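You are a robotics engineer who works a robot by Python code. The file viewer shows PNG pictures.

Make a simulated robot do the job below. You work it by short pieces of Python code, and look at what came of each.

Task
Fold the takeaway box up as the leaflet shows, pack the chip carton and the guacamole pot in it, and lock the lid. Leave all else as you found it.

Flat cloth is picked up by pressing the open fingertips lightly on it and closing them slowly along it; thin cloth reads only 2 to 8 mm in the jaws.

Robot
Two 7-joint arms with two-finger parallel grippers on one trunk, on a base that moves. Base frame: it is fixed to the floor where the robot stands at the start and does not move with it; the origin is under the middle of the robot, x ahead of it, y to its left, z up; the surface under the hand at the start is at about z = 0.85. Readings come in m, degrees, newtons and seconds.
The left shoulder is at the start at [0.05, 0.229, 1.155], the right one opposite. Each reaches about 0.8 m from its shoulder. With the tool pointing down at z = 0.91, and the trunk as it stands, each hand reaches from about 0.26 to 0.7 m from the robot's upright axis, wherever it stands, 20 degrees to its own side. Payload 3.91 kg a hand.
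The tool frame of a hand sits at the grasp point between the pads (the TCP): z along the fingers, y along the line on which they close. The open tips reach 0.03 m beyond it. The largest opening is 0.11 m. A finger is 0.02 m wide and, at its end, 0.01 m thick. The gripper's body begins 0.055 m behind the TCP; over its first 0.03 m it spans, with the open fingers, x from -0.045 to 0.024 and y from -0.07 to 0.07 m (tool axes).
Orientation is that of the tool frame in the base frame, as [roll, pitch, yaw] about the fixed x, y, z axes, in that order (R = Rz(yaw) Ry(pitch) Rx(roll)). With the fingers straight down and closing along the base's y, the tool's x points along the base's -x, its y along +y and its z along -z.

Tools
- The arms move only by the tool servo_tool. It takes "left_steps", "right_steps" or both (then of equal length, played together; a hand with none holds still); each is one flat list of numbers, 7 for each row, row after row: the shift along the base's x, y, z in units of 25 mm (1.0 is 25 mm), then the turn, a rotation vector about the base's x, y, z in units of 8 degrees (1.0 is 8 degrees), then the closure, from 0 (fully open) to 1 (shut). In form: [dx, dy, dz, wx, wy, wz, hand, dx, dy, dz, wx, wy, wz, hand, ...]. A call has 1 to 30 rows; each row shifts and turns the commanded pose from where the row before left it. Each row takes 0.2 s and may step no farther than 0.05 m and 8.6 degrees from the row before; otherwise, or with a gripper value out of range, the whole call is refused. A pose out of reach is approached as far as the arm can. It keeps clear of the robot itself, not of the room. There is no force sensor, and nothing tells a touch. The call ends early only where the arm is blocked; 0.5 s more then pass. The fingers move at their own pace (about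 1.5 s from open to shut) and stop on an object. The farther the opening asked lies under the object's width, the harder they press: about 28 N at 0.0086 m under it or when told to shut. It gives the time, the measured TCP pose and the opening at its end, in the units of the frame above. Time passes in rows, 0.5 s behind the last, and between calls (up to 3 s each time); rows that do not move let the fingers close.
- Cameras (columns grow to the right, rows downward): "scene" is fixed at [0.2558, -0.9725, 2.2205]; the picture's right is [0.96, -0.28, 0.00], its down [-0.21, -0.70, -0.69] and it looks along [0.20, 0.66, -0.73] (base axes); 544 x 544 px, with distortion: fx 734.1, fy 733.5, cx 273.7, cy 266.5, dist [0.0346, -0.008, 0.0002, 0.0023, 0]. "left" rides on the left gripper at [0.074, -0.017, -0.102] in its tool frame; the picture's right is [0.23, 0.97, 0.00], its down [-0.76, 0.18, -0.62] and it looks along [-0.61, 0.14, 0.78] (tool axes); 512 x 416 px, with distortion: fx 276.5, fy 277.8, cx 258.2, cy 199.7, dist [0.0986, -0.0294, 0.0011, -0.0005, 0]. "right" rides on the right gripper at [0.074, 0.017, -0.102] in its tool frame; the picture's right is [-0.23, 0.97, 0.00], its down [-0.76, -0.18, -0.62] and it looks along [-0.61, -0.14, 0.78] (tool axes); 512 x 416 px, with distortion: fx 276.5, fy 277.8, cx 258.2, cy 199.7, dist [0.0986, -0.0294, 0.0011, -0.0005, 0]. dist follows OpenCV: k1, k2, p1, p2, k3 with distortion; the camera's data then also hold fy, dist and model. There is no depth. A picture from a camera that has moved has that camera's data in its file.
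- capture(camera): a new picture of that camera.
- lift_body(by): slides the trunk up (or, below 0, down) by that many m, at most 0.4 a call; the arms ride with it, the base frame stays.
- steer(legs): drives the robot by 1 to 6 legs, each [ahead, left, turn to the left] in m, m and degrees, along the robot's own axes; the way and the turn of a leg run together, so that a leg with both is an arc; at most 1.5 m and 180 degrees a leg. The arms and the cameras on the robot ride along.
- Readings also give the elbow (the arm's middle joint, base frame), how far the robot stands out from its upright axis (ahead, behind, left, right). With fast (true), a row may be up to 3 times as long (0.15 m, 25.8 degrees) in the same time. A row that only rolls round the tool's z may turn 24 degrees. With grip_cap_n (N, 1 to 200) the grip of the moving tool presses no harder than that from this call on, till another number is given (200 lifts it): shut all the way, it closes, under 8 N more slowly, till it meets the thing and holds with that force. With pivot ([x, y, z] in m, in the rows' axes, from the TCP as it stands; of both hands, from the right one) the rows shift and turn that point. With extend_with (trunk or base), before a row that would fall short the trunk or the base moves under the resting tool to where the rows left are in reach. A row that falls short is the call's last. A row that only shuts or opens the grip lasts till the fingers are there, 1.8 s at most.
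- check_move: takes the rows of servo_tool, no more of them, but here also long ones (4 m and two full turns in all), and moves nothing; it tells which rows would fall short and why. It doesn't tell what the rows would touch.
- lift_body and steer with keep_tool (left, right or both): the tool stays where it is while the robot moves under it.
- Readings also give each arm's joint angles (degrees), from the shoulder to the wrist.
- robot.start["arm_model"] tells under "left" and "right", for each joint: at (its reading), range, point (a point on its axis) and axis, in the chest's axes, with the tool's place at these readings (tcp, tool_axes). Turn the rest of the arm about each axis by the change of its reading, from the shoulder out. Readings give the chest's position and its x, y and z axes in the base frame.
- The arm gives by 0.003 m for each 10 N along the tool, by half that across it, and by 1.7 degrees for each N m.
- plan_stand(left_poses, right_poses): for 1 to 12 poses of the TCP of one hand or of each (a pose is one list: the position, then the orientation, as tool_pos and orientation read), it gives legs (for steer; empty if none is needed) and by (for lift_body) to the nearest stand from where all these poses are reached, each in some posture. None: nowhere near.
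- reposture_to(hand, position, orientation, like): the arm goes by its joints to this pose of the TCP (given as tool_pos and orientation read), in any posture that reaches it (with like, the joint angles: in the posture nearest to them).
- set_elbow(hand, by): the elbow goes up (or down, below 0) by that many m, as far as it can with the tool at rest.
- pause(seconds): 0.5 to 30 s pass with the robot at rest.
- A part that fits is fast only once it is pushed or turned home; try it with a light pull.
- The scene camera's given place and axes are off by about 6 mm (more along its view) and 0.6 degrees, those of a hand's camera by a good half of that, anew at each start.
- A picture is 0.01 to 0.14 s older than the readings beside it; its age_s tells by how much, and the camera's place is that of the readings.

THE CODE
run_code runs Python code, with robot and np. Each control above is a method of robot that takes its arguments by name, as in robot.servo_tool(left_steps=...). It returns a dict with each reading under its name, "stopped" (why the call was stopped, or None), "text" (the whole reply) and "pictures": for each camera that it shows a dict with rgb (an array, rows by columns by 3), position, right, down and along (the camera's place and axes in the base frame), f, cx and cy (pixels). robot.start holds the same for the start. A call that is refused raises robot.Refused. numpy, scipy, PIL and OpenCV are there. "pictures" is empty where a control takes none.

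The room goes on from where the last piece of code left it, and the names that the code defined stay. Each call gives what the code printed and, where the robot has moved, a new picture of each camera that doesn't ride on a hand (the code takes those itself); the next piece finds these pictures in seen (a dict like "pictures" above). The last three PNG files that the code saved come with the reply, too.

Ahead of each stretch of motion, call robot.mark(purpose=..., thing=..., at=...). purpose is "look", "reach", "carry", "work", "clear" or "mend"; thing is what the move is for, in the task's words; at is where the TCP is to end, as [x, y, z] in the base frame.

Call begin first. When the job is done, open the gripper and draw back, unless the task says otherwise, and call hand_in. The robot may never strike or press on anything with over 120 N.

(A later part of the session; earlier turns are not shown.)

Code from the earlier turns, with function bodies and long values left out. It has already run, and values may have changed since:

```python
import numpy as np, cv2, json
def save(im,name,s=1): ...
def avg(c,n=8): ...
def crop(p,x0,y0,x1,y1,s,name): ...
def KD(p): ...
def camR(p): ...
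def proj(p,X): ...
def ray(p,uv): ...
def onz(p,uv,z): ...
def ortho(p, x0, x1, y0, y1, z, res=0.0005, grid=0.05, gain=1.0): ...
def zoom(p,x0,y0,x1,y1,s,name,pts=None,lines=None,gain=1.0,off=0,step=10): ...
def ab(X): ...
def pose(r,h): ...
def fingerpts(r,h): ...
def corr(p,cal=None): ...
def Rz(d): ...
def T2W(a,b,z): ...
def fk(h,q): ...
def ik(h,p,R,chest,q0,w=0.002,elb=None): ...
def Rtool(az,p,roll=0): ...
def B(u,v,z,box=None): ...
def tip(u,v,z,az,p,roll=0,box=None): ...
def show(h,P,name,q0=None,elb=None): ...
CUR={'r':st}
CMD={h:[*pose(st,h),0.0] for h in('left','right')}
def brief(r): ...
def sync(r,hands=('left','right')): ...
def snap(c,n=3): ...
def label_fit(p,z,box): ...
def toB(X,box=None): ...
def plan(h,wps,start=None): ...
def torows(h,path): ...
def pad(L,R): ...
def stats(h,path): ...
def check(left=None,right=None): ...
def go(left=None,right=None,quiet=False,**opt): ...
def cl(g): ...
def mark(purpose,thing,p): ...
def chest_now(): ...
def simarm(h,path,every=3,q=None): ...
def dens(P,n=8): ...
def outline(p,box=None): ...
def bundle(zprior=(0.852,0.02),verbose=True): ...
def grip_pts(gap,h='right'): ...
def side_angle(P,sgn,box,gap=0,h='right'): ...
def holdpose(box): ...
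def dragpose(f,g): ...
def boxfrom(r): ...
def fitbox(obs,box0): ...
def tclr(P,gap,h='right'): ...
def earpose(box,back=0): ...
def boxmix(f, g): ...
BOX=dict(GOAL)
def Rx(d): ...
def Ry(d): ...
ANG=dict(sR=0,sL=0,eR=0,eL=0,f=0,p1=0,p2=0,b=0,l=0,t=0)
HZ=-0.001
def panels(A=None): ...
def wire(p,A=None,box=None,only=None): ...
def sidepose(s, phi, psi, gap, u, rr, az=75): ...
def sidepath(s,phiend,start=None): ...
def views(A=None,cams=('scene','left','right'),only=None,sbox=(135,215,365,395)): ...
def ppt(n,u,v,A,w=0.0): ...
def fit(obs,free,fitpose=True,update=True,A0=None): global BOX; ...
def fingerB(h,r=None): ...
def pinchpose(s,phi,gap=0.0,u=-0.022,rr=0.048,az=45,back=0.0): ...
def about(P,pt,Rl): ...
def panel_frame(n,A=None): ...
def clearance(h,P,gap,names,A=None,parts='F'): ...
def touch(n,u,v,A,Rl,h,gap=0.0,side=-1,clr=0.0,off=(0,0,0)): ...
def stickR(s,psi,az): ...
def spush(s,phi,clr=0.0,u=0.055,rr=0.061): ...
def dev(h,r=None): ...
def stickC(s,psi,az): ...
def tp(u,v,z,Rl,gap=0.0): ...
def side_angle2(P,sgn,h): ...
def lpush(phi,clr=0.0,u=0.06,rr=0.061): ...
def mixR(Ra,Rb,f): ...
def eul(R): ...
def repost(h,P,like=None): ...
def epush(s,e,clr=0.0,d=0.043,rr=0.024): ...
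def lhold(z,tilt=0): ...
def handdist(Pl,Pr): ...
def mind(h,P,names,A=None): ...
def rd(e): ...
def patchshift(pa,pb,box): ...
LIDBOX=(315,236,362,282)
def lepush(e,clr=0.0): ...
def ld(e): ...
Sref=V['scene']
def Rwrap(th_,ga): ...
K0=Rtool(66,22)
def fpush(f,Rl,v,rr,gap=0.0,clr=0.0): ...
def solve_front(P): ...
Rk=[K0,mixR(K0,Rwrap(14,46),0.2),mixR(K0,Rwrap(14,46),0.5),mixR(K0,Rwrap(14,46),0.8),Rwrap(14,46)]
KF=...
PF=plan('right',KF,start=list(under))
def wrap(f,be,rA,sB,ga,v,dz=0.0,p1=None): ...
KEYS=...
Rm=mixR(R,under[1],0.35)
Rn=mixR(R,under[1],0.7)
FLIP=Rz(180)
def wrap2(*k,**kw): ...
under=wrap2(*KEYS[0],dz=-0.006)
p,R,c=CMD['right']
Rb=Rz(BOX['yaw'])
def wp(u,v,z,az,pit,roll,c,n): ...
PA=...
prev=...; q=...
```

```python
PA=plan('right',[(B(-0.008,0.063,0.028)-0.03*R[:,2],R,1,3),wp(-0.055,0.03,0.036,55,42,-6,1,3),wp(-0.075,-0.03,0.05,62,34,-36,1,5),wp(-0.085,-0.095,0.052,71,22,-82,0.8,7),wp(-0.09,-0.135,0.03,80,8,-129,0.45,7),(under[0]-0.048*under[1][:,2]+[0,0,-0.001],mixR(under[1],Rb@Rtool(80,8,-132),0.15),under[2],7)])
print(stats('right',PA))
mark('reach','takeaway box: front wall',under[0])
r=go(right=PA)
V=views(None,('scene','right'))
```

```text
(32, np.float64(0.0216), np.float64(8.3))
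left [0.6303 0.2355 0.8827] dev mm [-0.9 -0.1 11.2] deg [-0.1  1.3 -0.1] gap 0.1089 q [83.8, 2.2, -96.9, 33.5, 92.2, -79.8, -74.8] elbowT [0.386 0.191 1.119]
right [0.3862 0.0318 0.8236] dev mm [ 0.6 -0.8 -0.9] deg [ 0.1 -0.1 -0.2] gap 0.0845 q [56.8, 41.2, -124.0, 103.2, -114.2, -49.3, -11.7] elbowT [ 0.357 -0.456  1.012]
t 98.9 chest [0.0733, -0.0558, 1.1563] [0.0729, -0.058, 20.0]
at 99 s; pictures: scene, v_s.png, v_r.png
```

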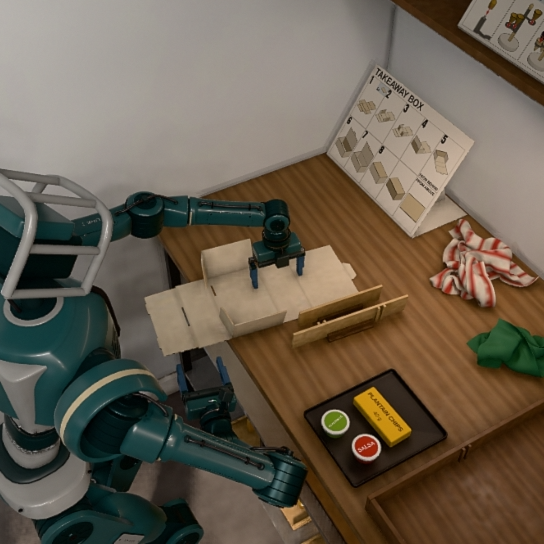

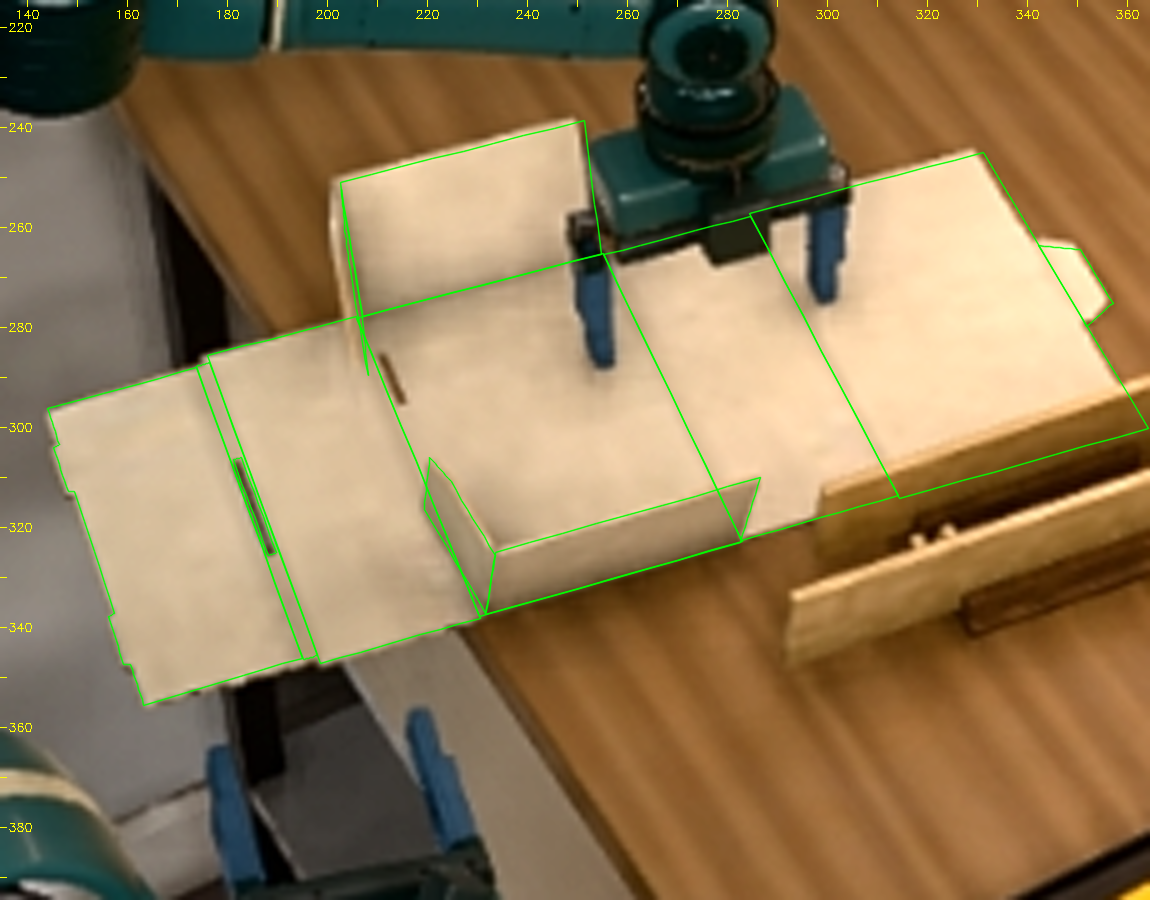

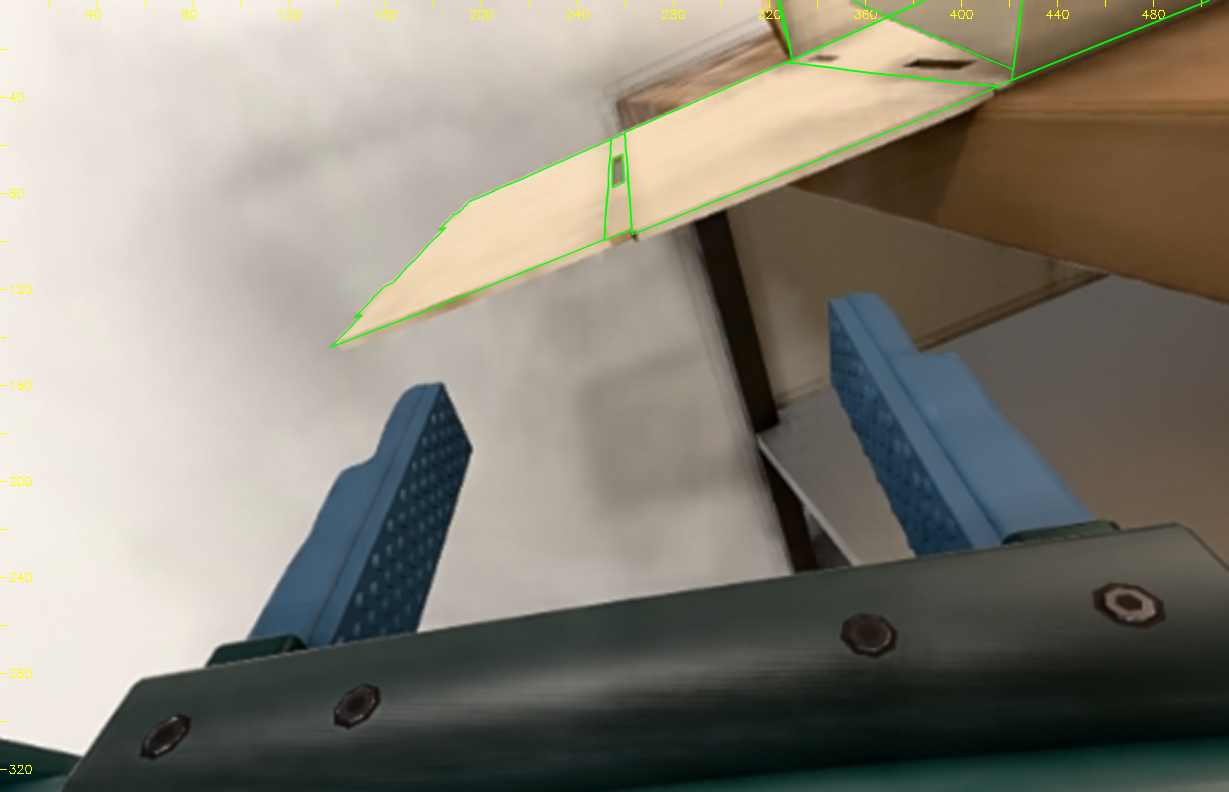

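```python
import inspect
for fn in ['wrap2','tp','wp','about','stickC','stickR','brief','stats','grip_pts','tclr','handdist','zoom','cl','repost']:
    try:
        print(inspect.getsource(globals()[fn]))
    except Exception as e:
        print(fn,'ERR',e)
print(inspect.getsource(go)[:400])
V=views()
print(CUR['r']['text'])
```

```text
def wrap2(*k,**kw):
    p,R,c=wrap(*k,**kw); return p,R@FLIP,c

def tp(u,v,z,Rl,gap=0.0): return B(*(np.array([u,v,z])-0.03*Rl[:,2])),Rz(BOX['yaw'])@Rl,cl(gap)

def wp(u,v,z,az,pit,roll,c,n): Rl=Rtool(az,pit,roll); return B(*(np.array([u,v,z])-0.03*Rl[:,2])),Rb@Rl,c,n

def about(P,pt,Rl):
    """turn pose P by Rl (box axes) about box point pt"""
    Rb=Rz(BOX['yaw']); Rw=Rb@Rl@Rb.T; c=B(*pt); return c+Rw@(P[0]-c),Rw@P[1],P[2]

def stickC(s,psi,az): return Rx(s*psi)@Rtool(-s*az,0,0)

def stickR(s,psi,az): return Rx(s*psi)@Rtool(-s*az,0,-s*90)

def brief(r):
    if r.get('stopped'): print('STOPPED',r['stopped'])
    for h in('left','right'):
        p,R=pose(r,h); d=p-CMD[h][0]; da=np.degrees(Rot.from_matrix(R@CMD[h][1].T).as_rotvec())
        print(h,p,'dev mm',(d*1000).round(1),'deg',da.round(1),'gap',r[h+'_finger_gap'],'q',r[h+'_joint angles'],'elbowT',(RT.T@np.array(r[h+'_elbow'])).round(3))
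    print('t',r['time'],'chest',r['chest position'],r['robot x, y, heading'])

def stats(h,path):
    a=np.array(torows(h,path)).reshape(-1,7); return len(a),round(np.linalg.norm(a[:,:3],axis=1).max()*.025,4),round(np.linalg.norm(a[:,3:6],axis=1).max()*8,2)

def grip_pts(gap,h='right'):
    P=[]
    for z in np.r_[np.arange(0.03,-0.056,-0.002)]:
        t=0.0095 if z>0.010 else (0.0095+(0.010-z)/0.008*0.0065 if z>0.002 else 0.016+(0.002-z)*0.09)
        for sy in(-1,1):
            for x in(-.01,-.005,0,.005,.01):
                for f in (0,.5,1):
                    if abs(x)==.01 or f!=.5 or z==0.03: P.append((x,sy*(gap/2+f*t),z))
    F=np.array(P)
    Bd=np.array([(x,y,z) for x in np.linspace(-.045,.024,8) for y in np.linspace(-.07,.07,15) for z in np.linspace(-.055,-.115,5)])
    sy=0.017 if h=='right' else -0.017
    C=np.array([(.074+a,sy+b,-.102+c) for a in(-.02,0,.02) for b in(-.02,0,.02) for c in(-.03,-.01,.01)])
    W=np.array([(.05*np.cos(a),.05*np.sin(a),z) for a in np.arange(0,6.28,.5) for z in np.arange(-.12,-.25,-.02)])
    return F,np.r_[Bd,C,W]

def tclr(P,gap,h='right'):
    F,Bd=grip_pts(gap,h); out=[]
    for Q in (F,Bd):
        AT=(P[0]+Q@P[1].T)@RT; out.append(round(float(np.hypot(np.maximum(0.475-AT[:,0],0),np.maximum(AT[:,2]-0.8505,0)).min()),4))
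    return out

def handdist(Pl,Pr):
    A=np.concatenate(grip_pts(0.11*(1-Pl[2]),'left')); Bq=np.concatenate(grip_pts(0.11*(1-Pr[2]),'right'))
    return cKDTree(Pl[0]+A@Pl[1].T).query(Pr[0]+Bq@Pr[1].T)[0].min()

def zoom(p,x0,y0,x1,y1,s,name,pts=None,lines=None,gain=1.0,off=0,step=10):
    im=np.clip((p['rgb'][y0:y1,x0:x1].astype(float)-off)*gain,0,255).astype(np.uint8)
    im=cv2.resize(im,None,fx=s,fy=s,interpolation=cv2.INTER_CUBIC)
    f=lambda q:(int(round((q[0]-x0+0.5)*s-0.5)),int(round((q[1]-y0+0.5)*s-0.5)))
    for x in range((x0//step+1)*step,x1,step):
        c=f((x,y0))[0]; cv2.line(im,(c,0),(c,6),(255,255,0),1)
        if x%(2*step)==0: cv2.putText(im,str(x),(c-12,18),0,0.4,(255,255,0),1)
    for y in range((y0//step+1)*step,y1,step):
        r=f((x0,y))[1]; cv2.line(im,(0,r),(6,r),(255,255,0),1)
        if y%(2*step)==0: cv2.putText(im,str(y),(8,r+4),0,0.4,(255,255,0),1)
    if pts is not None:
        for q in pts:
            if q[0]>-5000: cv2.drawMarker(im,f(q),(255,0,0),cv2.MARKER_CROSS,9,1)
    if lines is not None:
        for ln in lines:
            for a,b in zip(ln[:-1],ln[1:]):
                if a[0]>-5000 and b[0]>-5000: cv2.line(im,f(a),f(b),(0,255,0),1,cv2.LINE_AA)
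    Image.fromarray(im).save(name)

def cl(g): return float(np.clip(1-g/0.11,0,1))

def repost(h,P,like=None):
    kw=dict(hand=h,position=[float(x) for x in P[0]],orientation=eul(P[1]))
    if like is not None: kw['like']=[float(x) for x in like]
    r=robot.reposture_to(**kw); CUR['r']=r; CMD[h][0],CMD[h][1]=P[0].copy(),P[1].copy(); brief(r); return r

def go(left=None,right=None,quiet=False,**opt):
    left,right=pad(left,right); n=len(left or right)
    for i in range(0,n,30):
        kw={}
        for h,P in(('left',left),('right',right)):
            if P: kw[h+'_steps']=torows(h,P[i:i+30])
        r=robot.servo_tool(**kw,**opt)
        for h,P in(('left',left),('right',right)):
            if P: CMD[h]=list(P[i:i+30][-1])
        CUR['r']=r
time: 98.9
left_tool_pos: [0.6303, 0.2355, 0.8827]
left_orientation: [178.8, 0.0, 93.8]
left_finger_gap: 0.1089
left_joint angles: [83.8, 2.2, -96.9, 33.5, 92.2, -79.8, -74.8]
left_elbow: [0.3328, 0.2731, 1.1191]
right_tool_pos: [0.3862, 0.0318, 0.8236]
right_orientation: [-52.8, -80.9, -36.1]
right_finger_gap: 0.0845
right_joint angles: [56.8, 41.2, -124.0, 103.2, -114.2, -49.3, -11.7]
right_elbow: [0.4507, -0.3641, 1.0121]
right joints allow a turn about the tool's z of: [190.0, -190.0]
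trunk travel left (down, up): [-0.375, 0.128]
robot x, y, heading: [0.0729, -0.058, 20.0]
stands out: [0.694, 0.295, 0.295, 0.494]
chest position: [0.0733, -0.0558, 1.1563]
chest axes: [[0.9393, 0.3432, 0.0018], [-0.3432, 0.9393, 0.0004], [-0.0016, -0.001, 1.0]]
at 99 s; pictures: v_s.png, v_l.png, v_r.png
```

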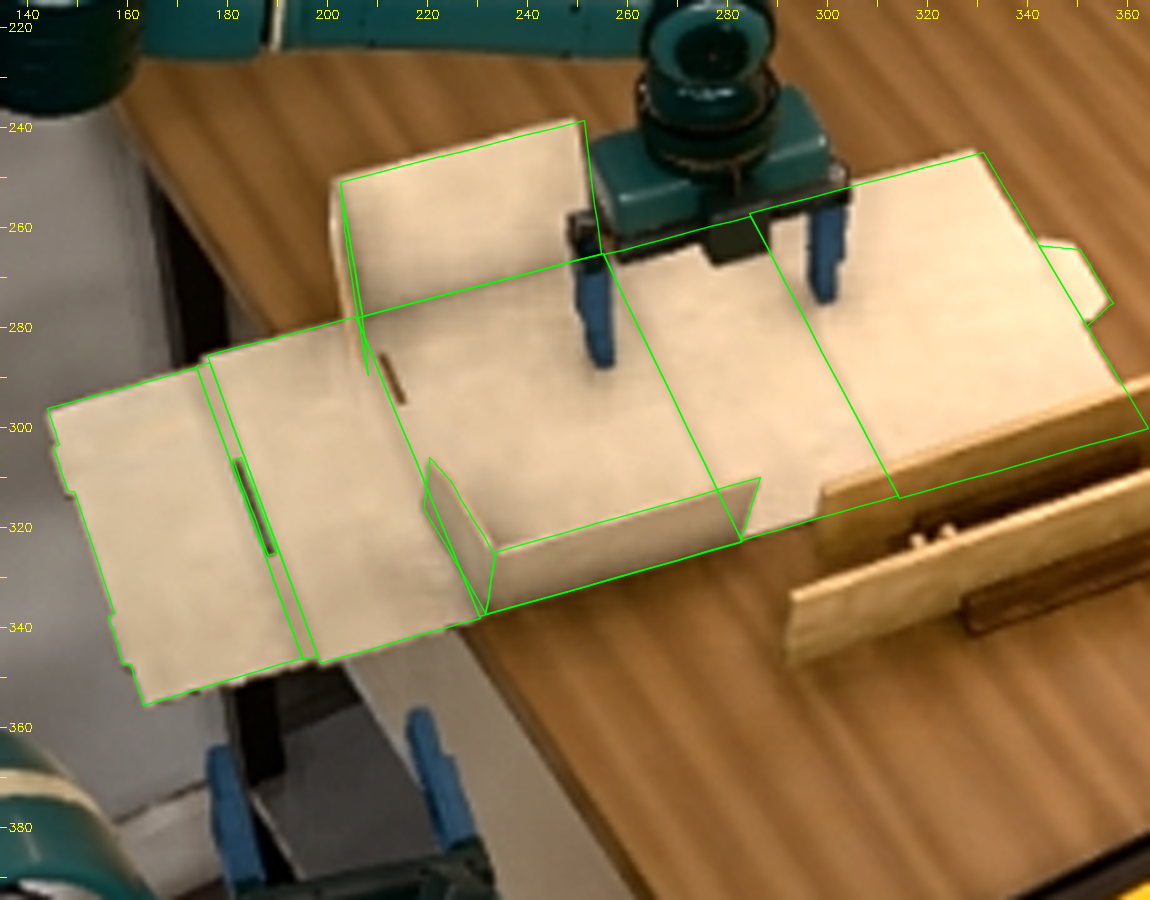

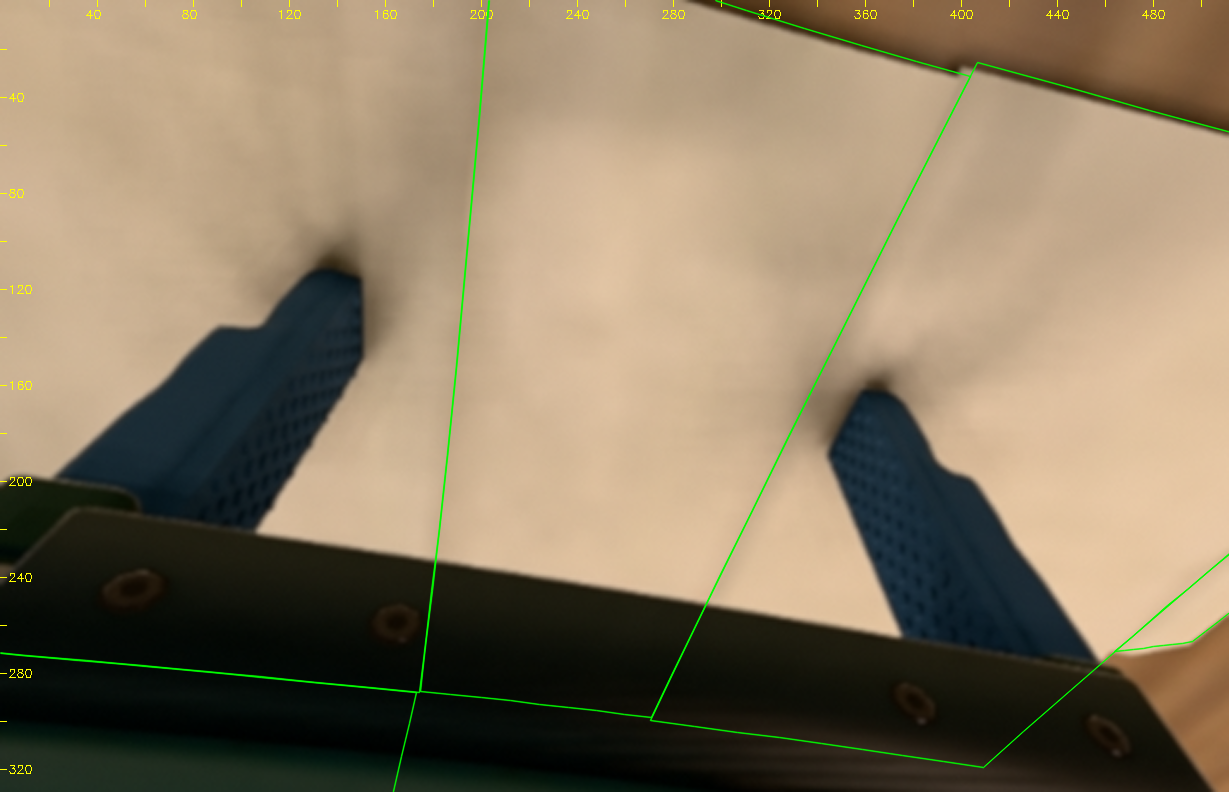

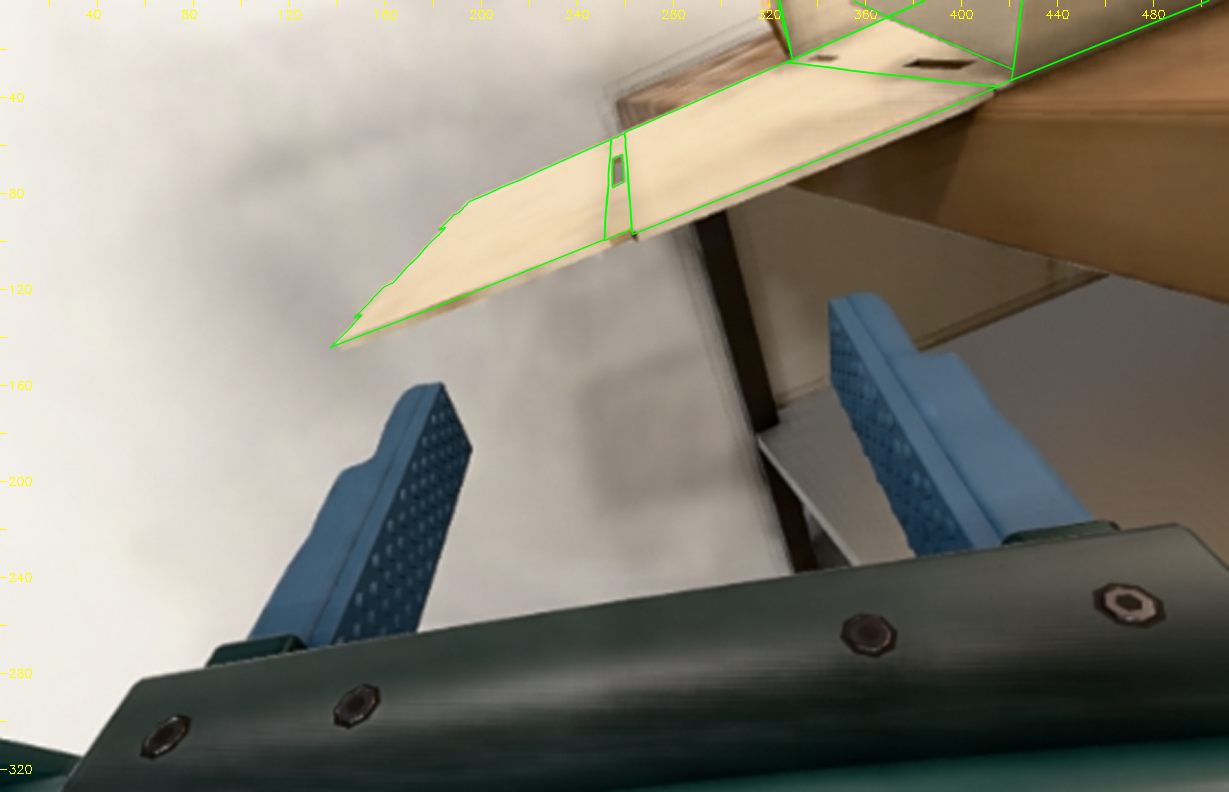

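```python
print(FLIP)
for k in KEYS:
    P=wrap2(*k); print(k,toB(P[0]).round(4),round(0.11*(1-P[2]),4), (Rz(BOX['yaw']).T@P[1]).round(2).T.tolist())
print(toB(CMD['right'][0]), toB(CMD['left'][0]))
```

```text
[[-1. -0.  0.]
 [ 0. -1.  0.]
 [ 0.  0.  1.]]
(0, 0, 0.048, 0.048, 83, -0.078) [[-0.0905 -0.1066 -0.0152]] 0.085 [[-0.0, -0.12, 0.99], [1.0, -0.0, 0.0], [0.0, 0.99, 0.12]]
(20, 6, 0.048, 0.048, 78, -0.073) [[-0.0906 -0.1004  0.0172]] 0.085 [[0.39, -0.21, 0.9], [0.92, -0.0, -0.4], [0.08, 0.98, 0.19]]
(45, 14, 0.05, 0.05, 70, -0.064) [[-0.0766 -0.0889  0.0564]] 0.0847 [[0.76, -0.34, 0.55], [0.59, -0.0, -0.81], [0.28, 0.94, 0.2]]
(70, 24, 0.052, 0.052, 60, -0.055) [[-0.0451 -0.0762  0.0876]] 0.0839 [[0.86, -0.5, 0.07], [0.08, -0.0, -1.0], [0.5, 0.87, 0.04]]
(87, 35, 0.053, 0.054, 52, -0.05) [[-0.0136 -0.0678  0.1   ]] 0.0835 [[0.74, -0.62, -0.28], [-0.35, -0.0, -0.94], [0.58, 0.79, -0.22]]
(89, 60, 0.052, 0.057, 44, -0.045) [[ 0.0026 -0.059   0.1003]] 0.0815 [[0.53, -0.72, -0.45], [-0.64, -0.0, -0.77], [0.55, 0.69, -0.46]]
(89, 90, 0.05, 0.058, 35, -0.04) [[ 0.0152 -0.0494  0.0928]] 0.0725 [[0.28, -0.82, -0.5], [-0.87, -0.0, -0.48], [0.4, 0.57, -0.72]]
(89, 120, 0.043, 0.057, 27, -0.037) [[ 0.0202 -0.0422  0.0783]] 0.0581 [[0.09, -0.89, -0.44], [-0.98, -0.0, -0.21], [0.18, 0.45, -0.87]]
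(89, 145, 0.034, 0.054, 21, -0.035) [[ 0.0156 -0.0369  0.0659]] 0.0397 [[0.03, -0.93, -0.36], [-1.0, -0.0, -0.08], [0.08, 0.36, -0.93]]
(89, 165, 0.028, 0.052, 18, -0.035) [[ 0.0078 -0.0352  0.0591]] 0.0226 [[0.02, -0.95, -0.31], [-1.0, -0.0, -0.06], [0.06, 0.31, -0.95]]
[[-0.0905 -0.1543 -0.028 ]] [[0.1661 0.0347 0.019 ]]
at 99 s; pictures: none, as the robot has not moved
```

```python
under=wrap2(*KEYS[0],dz=-0.006)
k1=wrap2(*KEYS[1]); k2=wrap2(*KEYS[2])
path=plan('right',[(*under,4),(*k1,5),(*k2,5)])
print(stats('right',path))
mark('work','front wall of the takeaway box',k2[0])
r=go(right=path)
V=views(dict(f=45,p1=7,p2=7))
print(patchshift(Sref,V['scene'],LIDBOX),dev('left'),dev('right'))
```

```text
(14, np.float64(0.0153), np.float64(7.56))
left [0.6303 0.2355 0.8827] dev mm [-0.9 -0.1 11.2] deg [-0.1  1.3 -0.1] gap 0.109 q [83.7, 2.2, -96.9, 33.4, 92.2, -79.7, -74.8] elbowT [0.386 0.191 1.119]
right [0.395  0.098  0.9082] dev mm [-0.8 -0.6 -0.7] deg [-0.1  0.  -0.4] gap 0.0845 q [53.7, 35.9, -111.3, 113.6, -86.8, -49.3, 8.2] elbowT [ 0.363 -0.432  0.992]
t 102.1 chest [0.0732, -0.0558, 1.1568] [0.073, -0.058, 20.0]
[-0.03  0.05] [-0.9 -0.1 11.2] [-0.8 -0.5 -0.7]
at 102 s; pictures: scene, v_s.png, v_l.png, v_r.png
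```

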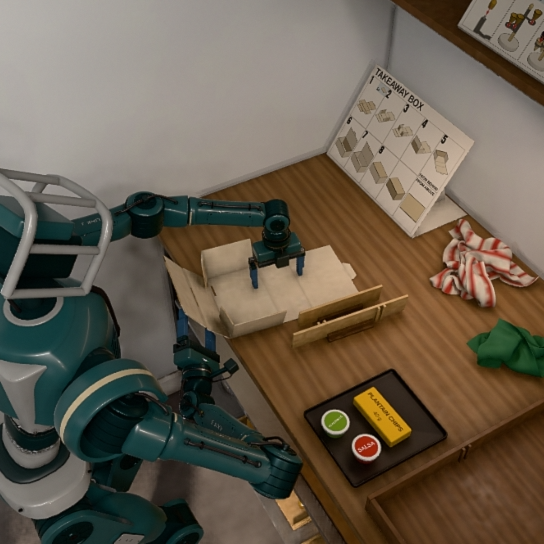

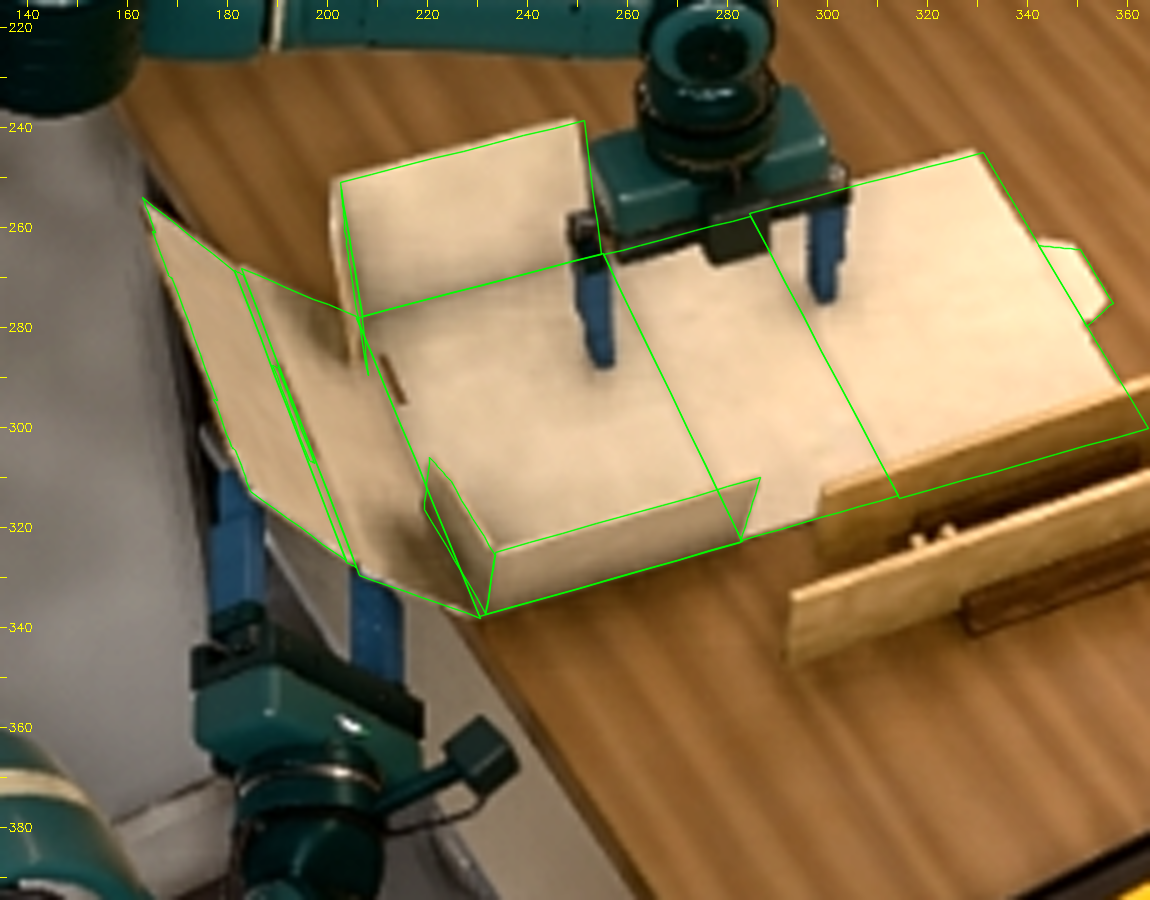

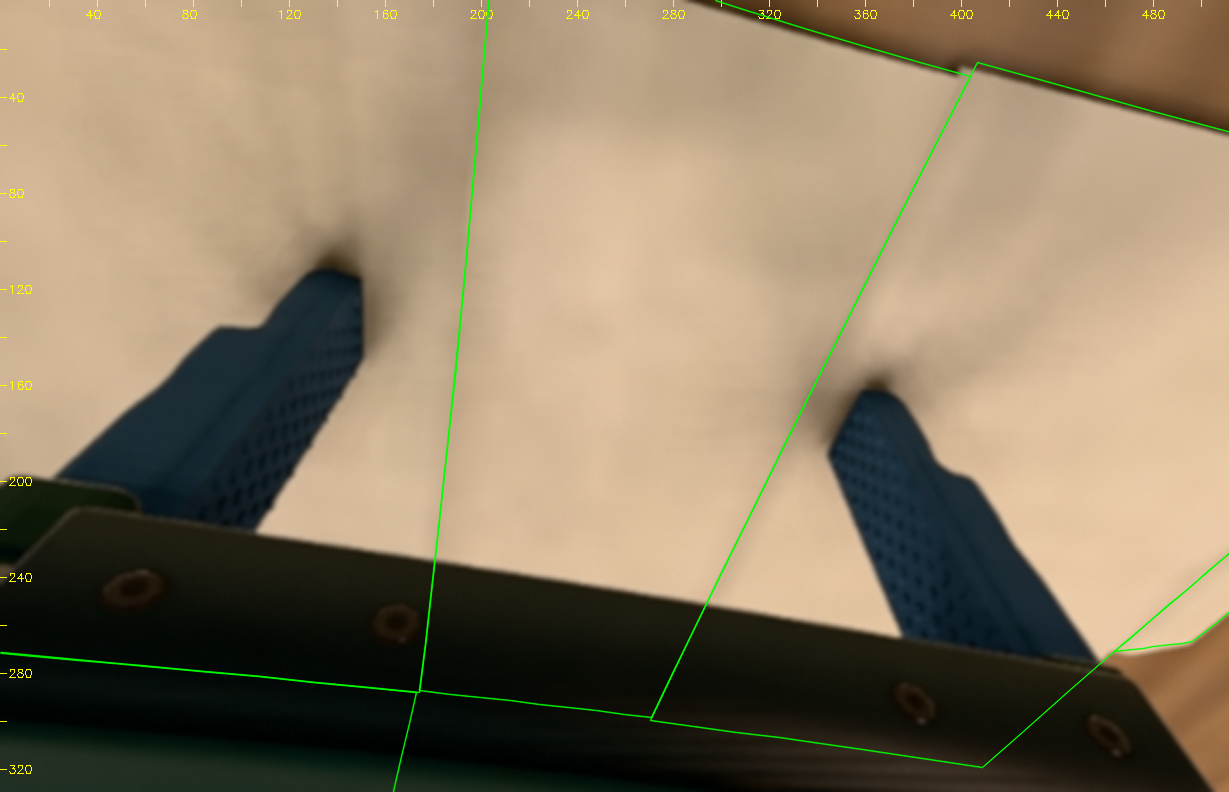

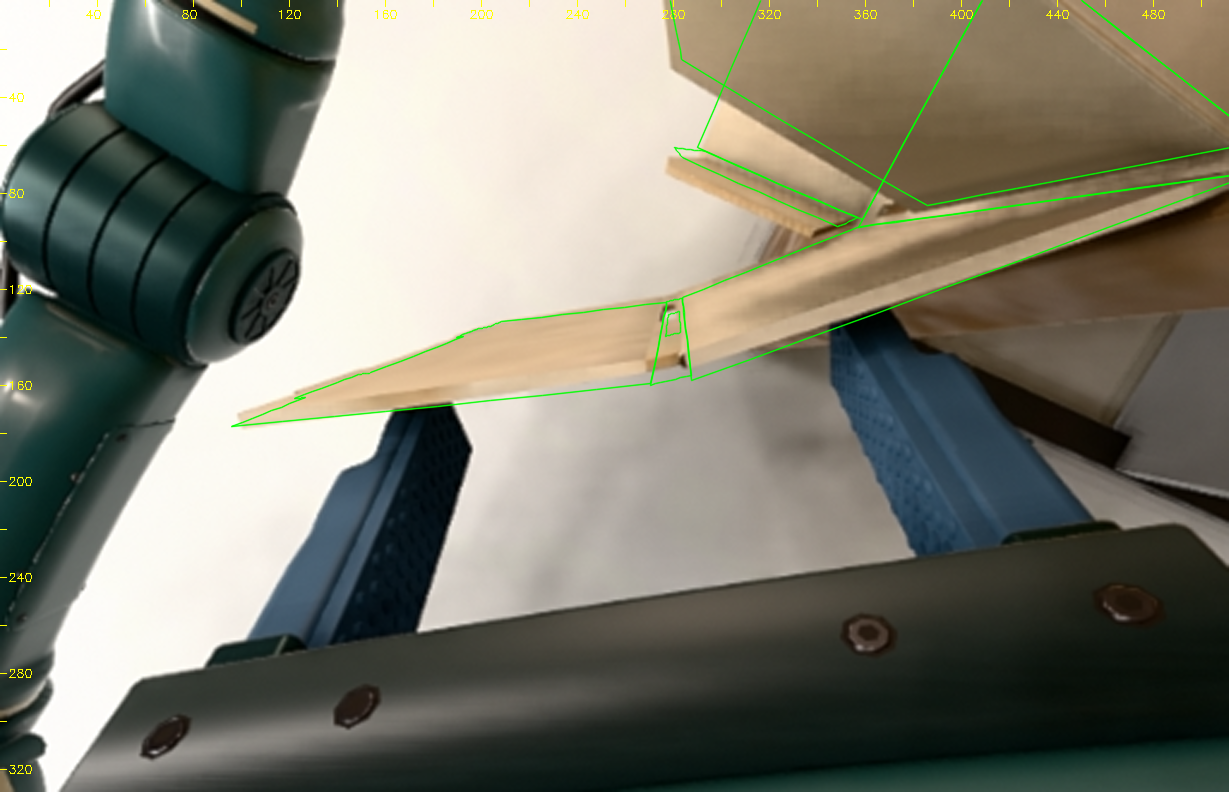

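```python
k3=wrap2(*KEYS[3]); k4=wrap2(*KEYS[4])
path=plan('right',[(*k3,5),(*k4,5)])
print(stats('right',path))
mark('work','front wall of the takeaway box',k4[0])
r=go(right=path)
V=views(dict(f=87,p1=17,p2=17,eR=88,eL=88))
print(patchshift(Sref,V['scene'],LIDBOX),dev('left'),dev('right'))
```

```text
(10, np.float64(0.0108), np.float64(7.75))
left [0.6319 0.2368 0.8841] dev mm [ 0.7  1.2 12.6] deg [-0.1  1.3 -0.1] gap 0.1089 q [83.8, 2.2, -96.9, 33.5, 92.2, -79.8, -74.8] elbowT [0.386 0.191 1.119]
right [0.4572 0.1225 0.952 ] dev mm [-0.4 -0.7 -0.5] deg [-0.2 -0.2  0. ] gap 0.0845 q [58.5, 31.8, -94.4, 125.0, -20.2, -58.1, 10.2] elbowT [ 0.387 -0.406  1.011]
t 104.5 chest [0.0731, -0.0558, 1.156] [0.0729, -0.0579, 20.0]
[-0.04  0.04] [ 0.7  1.1 12.6] [-0.4 -0.7 -0.5]
at 104 s; pictures: scene, v_s.png, v_l.png, v_r.png
```

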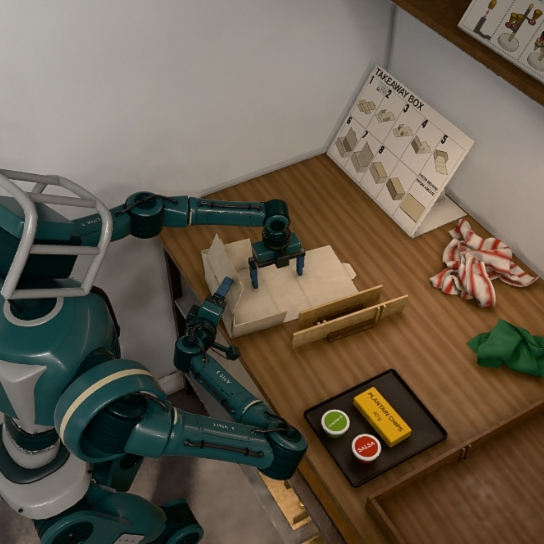

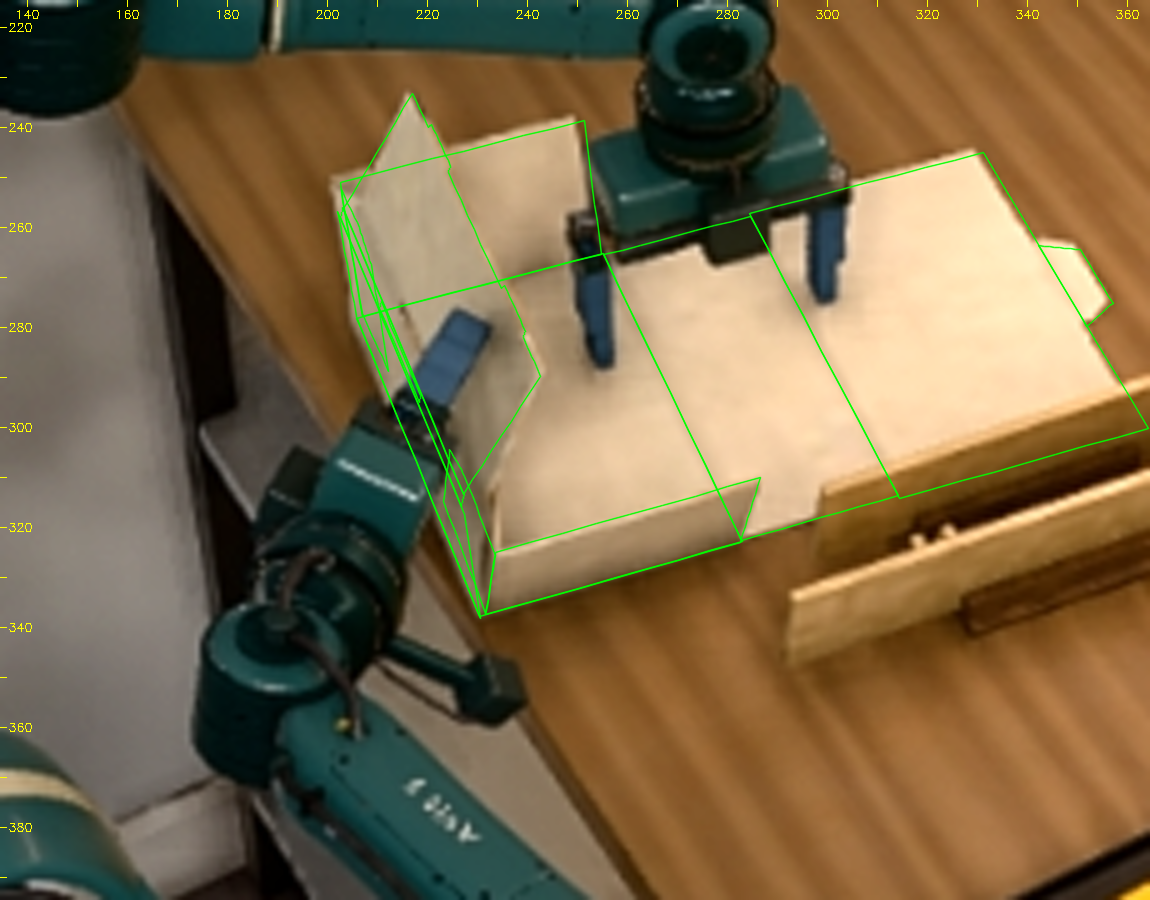

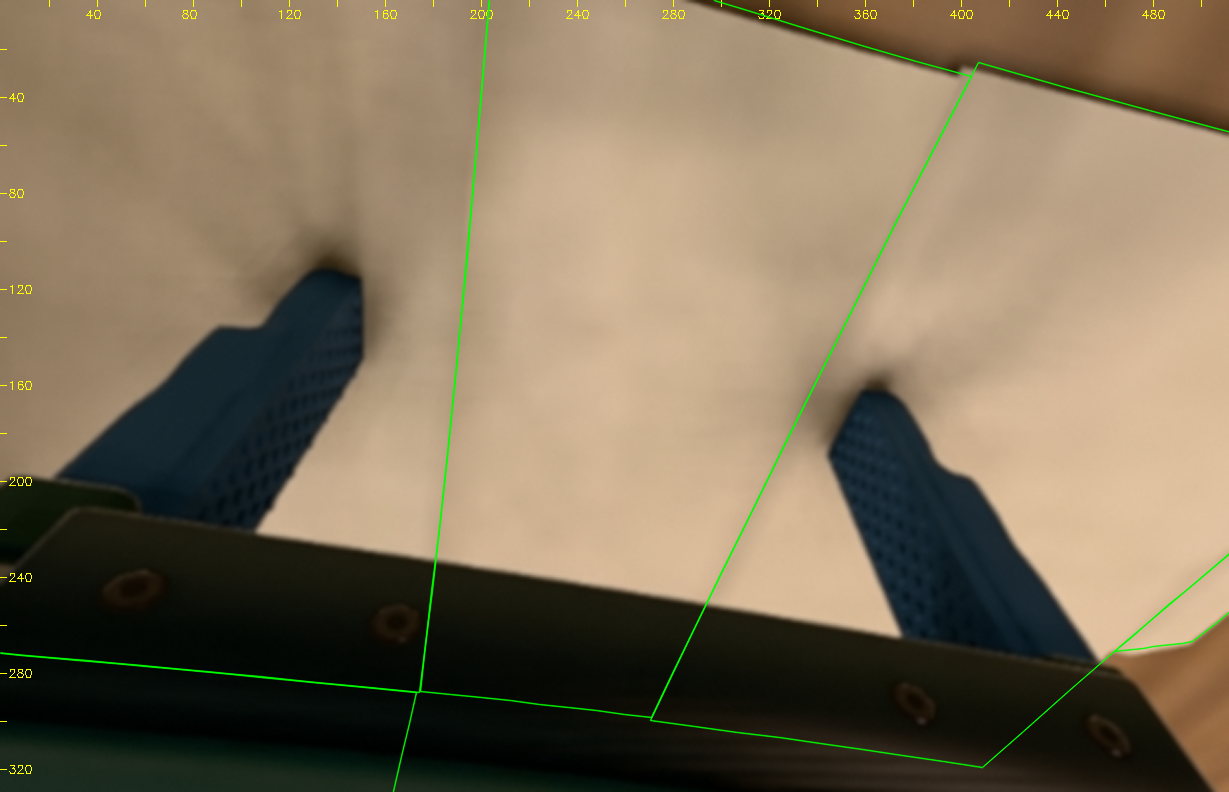

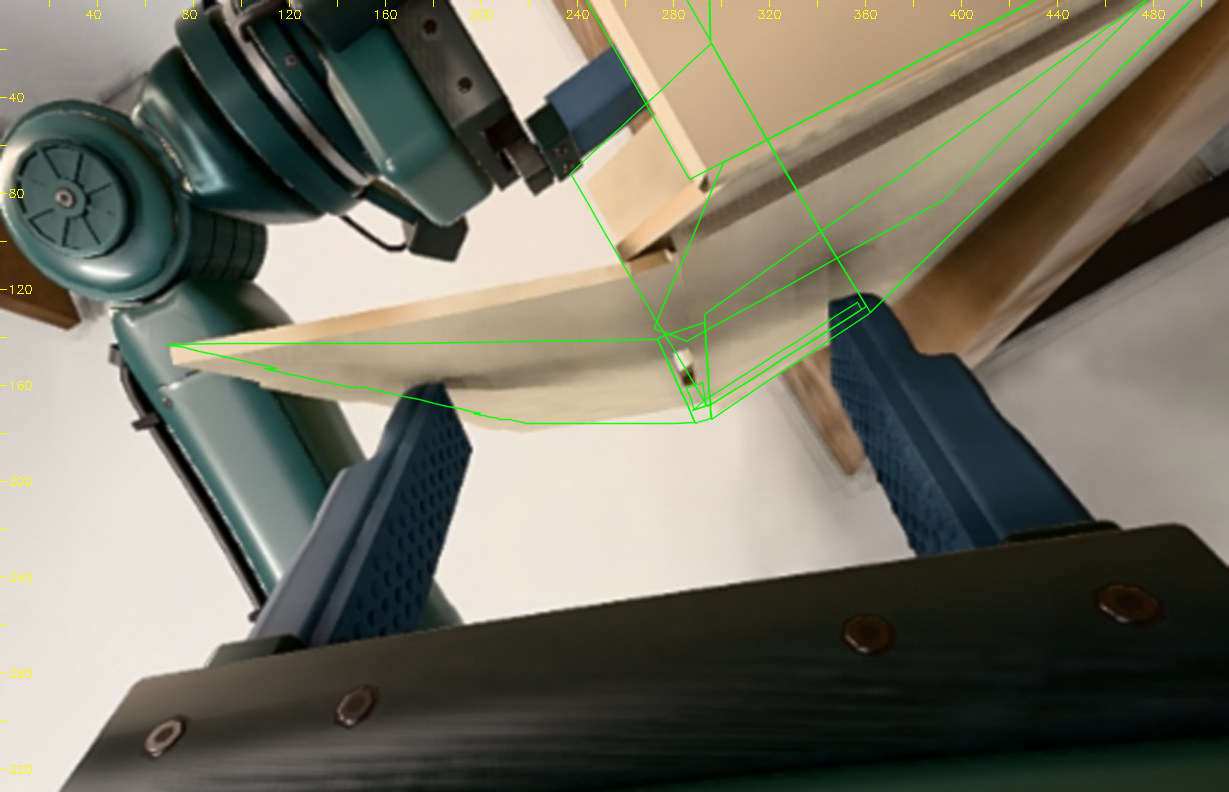

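```python
zoom(V['right'],220,40,380,180,7,'z1.png',gain=1.1)
zoom(V['scene'],190,225,260,345,9,'z2.png',gain=1.4)
zoom(V['right'],0,0,512,330,2.4,'z3.png',step=20)
```

```text
at 104 s; pictures: z1.png, z2.png, z3.png
```

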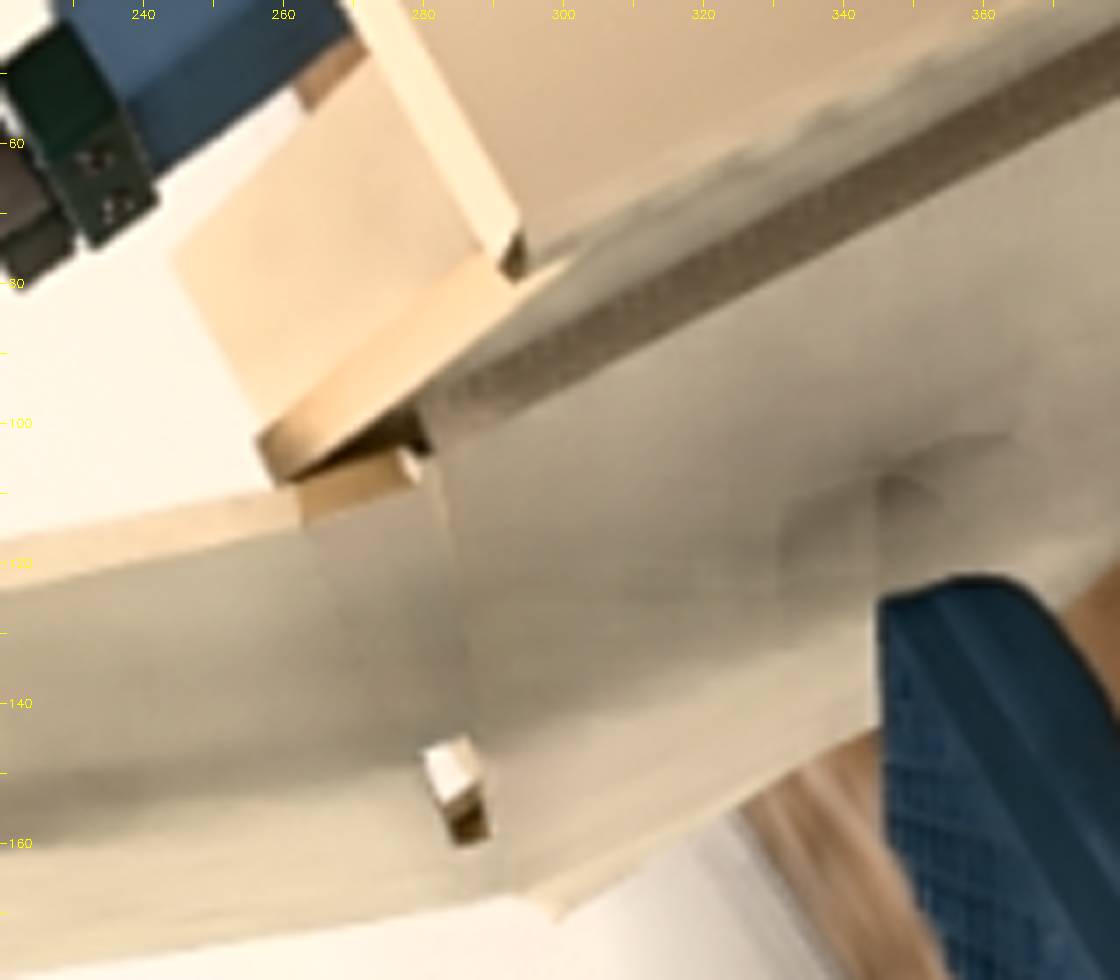

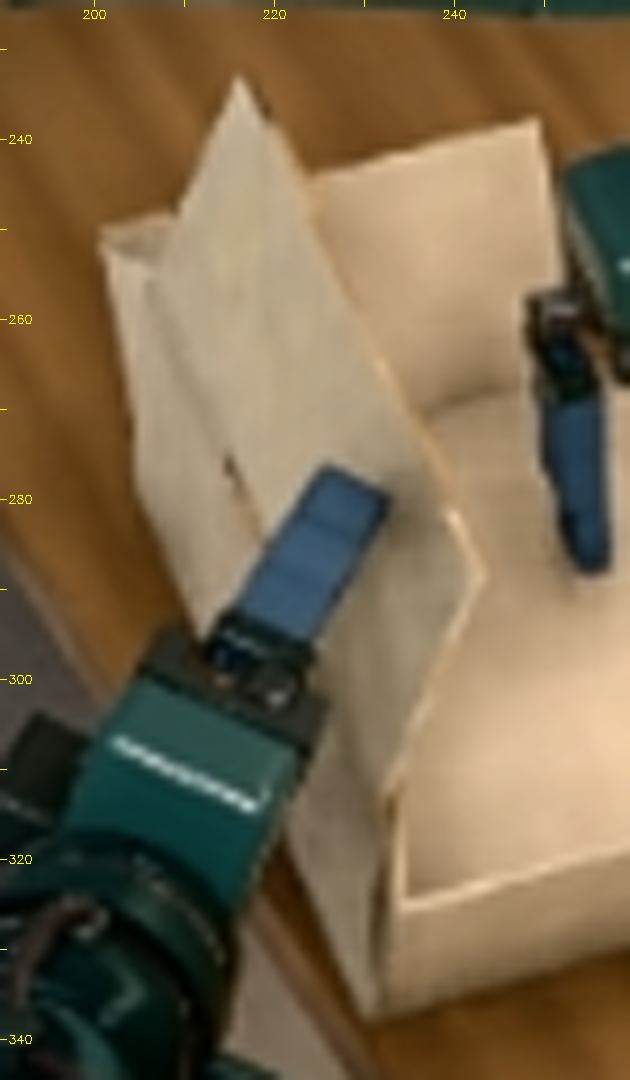

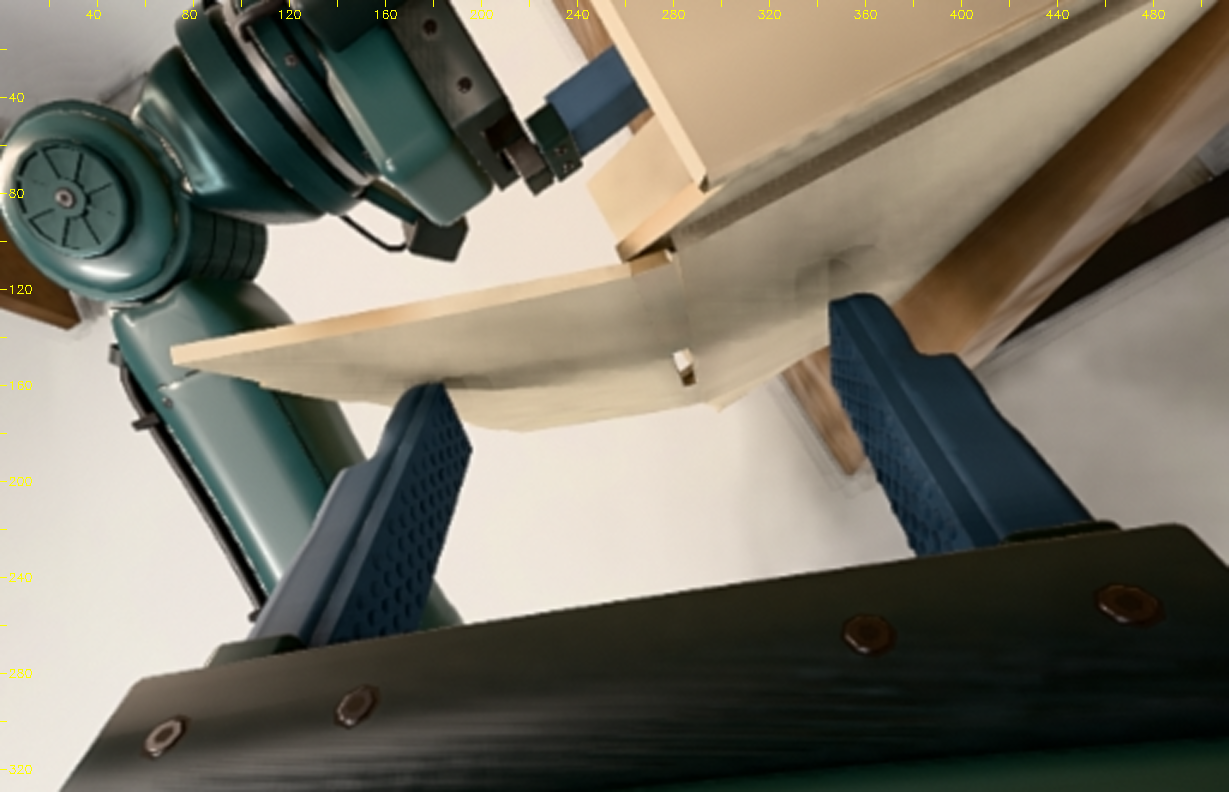

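```python
pr=V['right']; ps=V['scene']
obs=[(pr,'f',-.078,-.103,-.0011,(281.5,105)),(pr,'i',-.085,-.097,-.0011,(262.5,115)),(pr,'i',-.161,-.097,-.0011,(72,152)),
(pr,'f',-.078,.103,-.0011,(298.5,170.5)),(ps,'i',-.161,.097,0,(216,233)),(ps,'i',-.161,-.097,0,(243,288.5)),
(pr,'eR',-.038,-.177,0,(258,105)),(pr,'sR',.003,-.181,0,(292,73)),(ps,'sR',.003,-.181,0,(234,325)),(ps,'sL',.003,.181,0,(201,250.5))]
b,A=fit(obs,['f','p1','p2','eR','sR','sL'],fitpose=False,update=False,A0=dict(f=95,p1=10,p2=10,eR=100))
zoom(pr,0,0,512,330,2.4,'z3.png',step=20,lines=wire(pr,A))
print(ppt('eR',-.038,-.177,A),ppt('f',-.078,-.103,A))
```

```text
resid [ 0.2  3.6  0.3 -2.  -4.3  0.8 -3.  -1.   0.5 -0.9 -0.9  0.3 -1.2  0.6 -2.1 -0.6 -0.2  0.3  0.9 -0.6]
box T [0.4986 0.0812 0.8525] yaw -9.85 {'f': 92.8, 'p1': 49.1, 'p2': -31.6, 'eR': 105.4, 'sR': 71.1, 'sL': 69.5}
[ 0.0139 -0.089   0.0828] [ 0.0038 -0.103   0.0769]
at 104 s; pictures: z3.png
```

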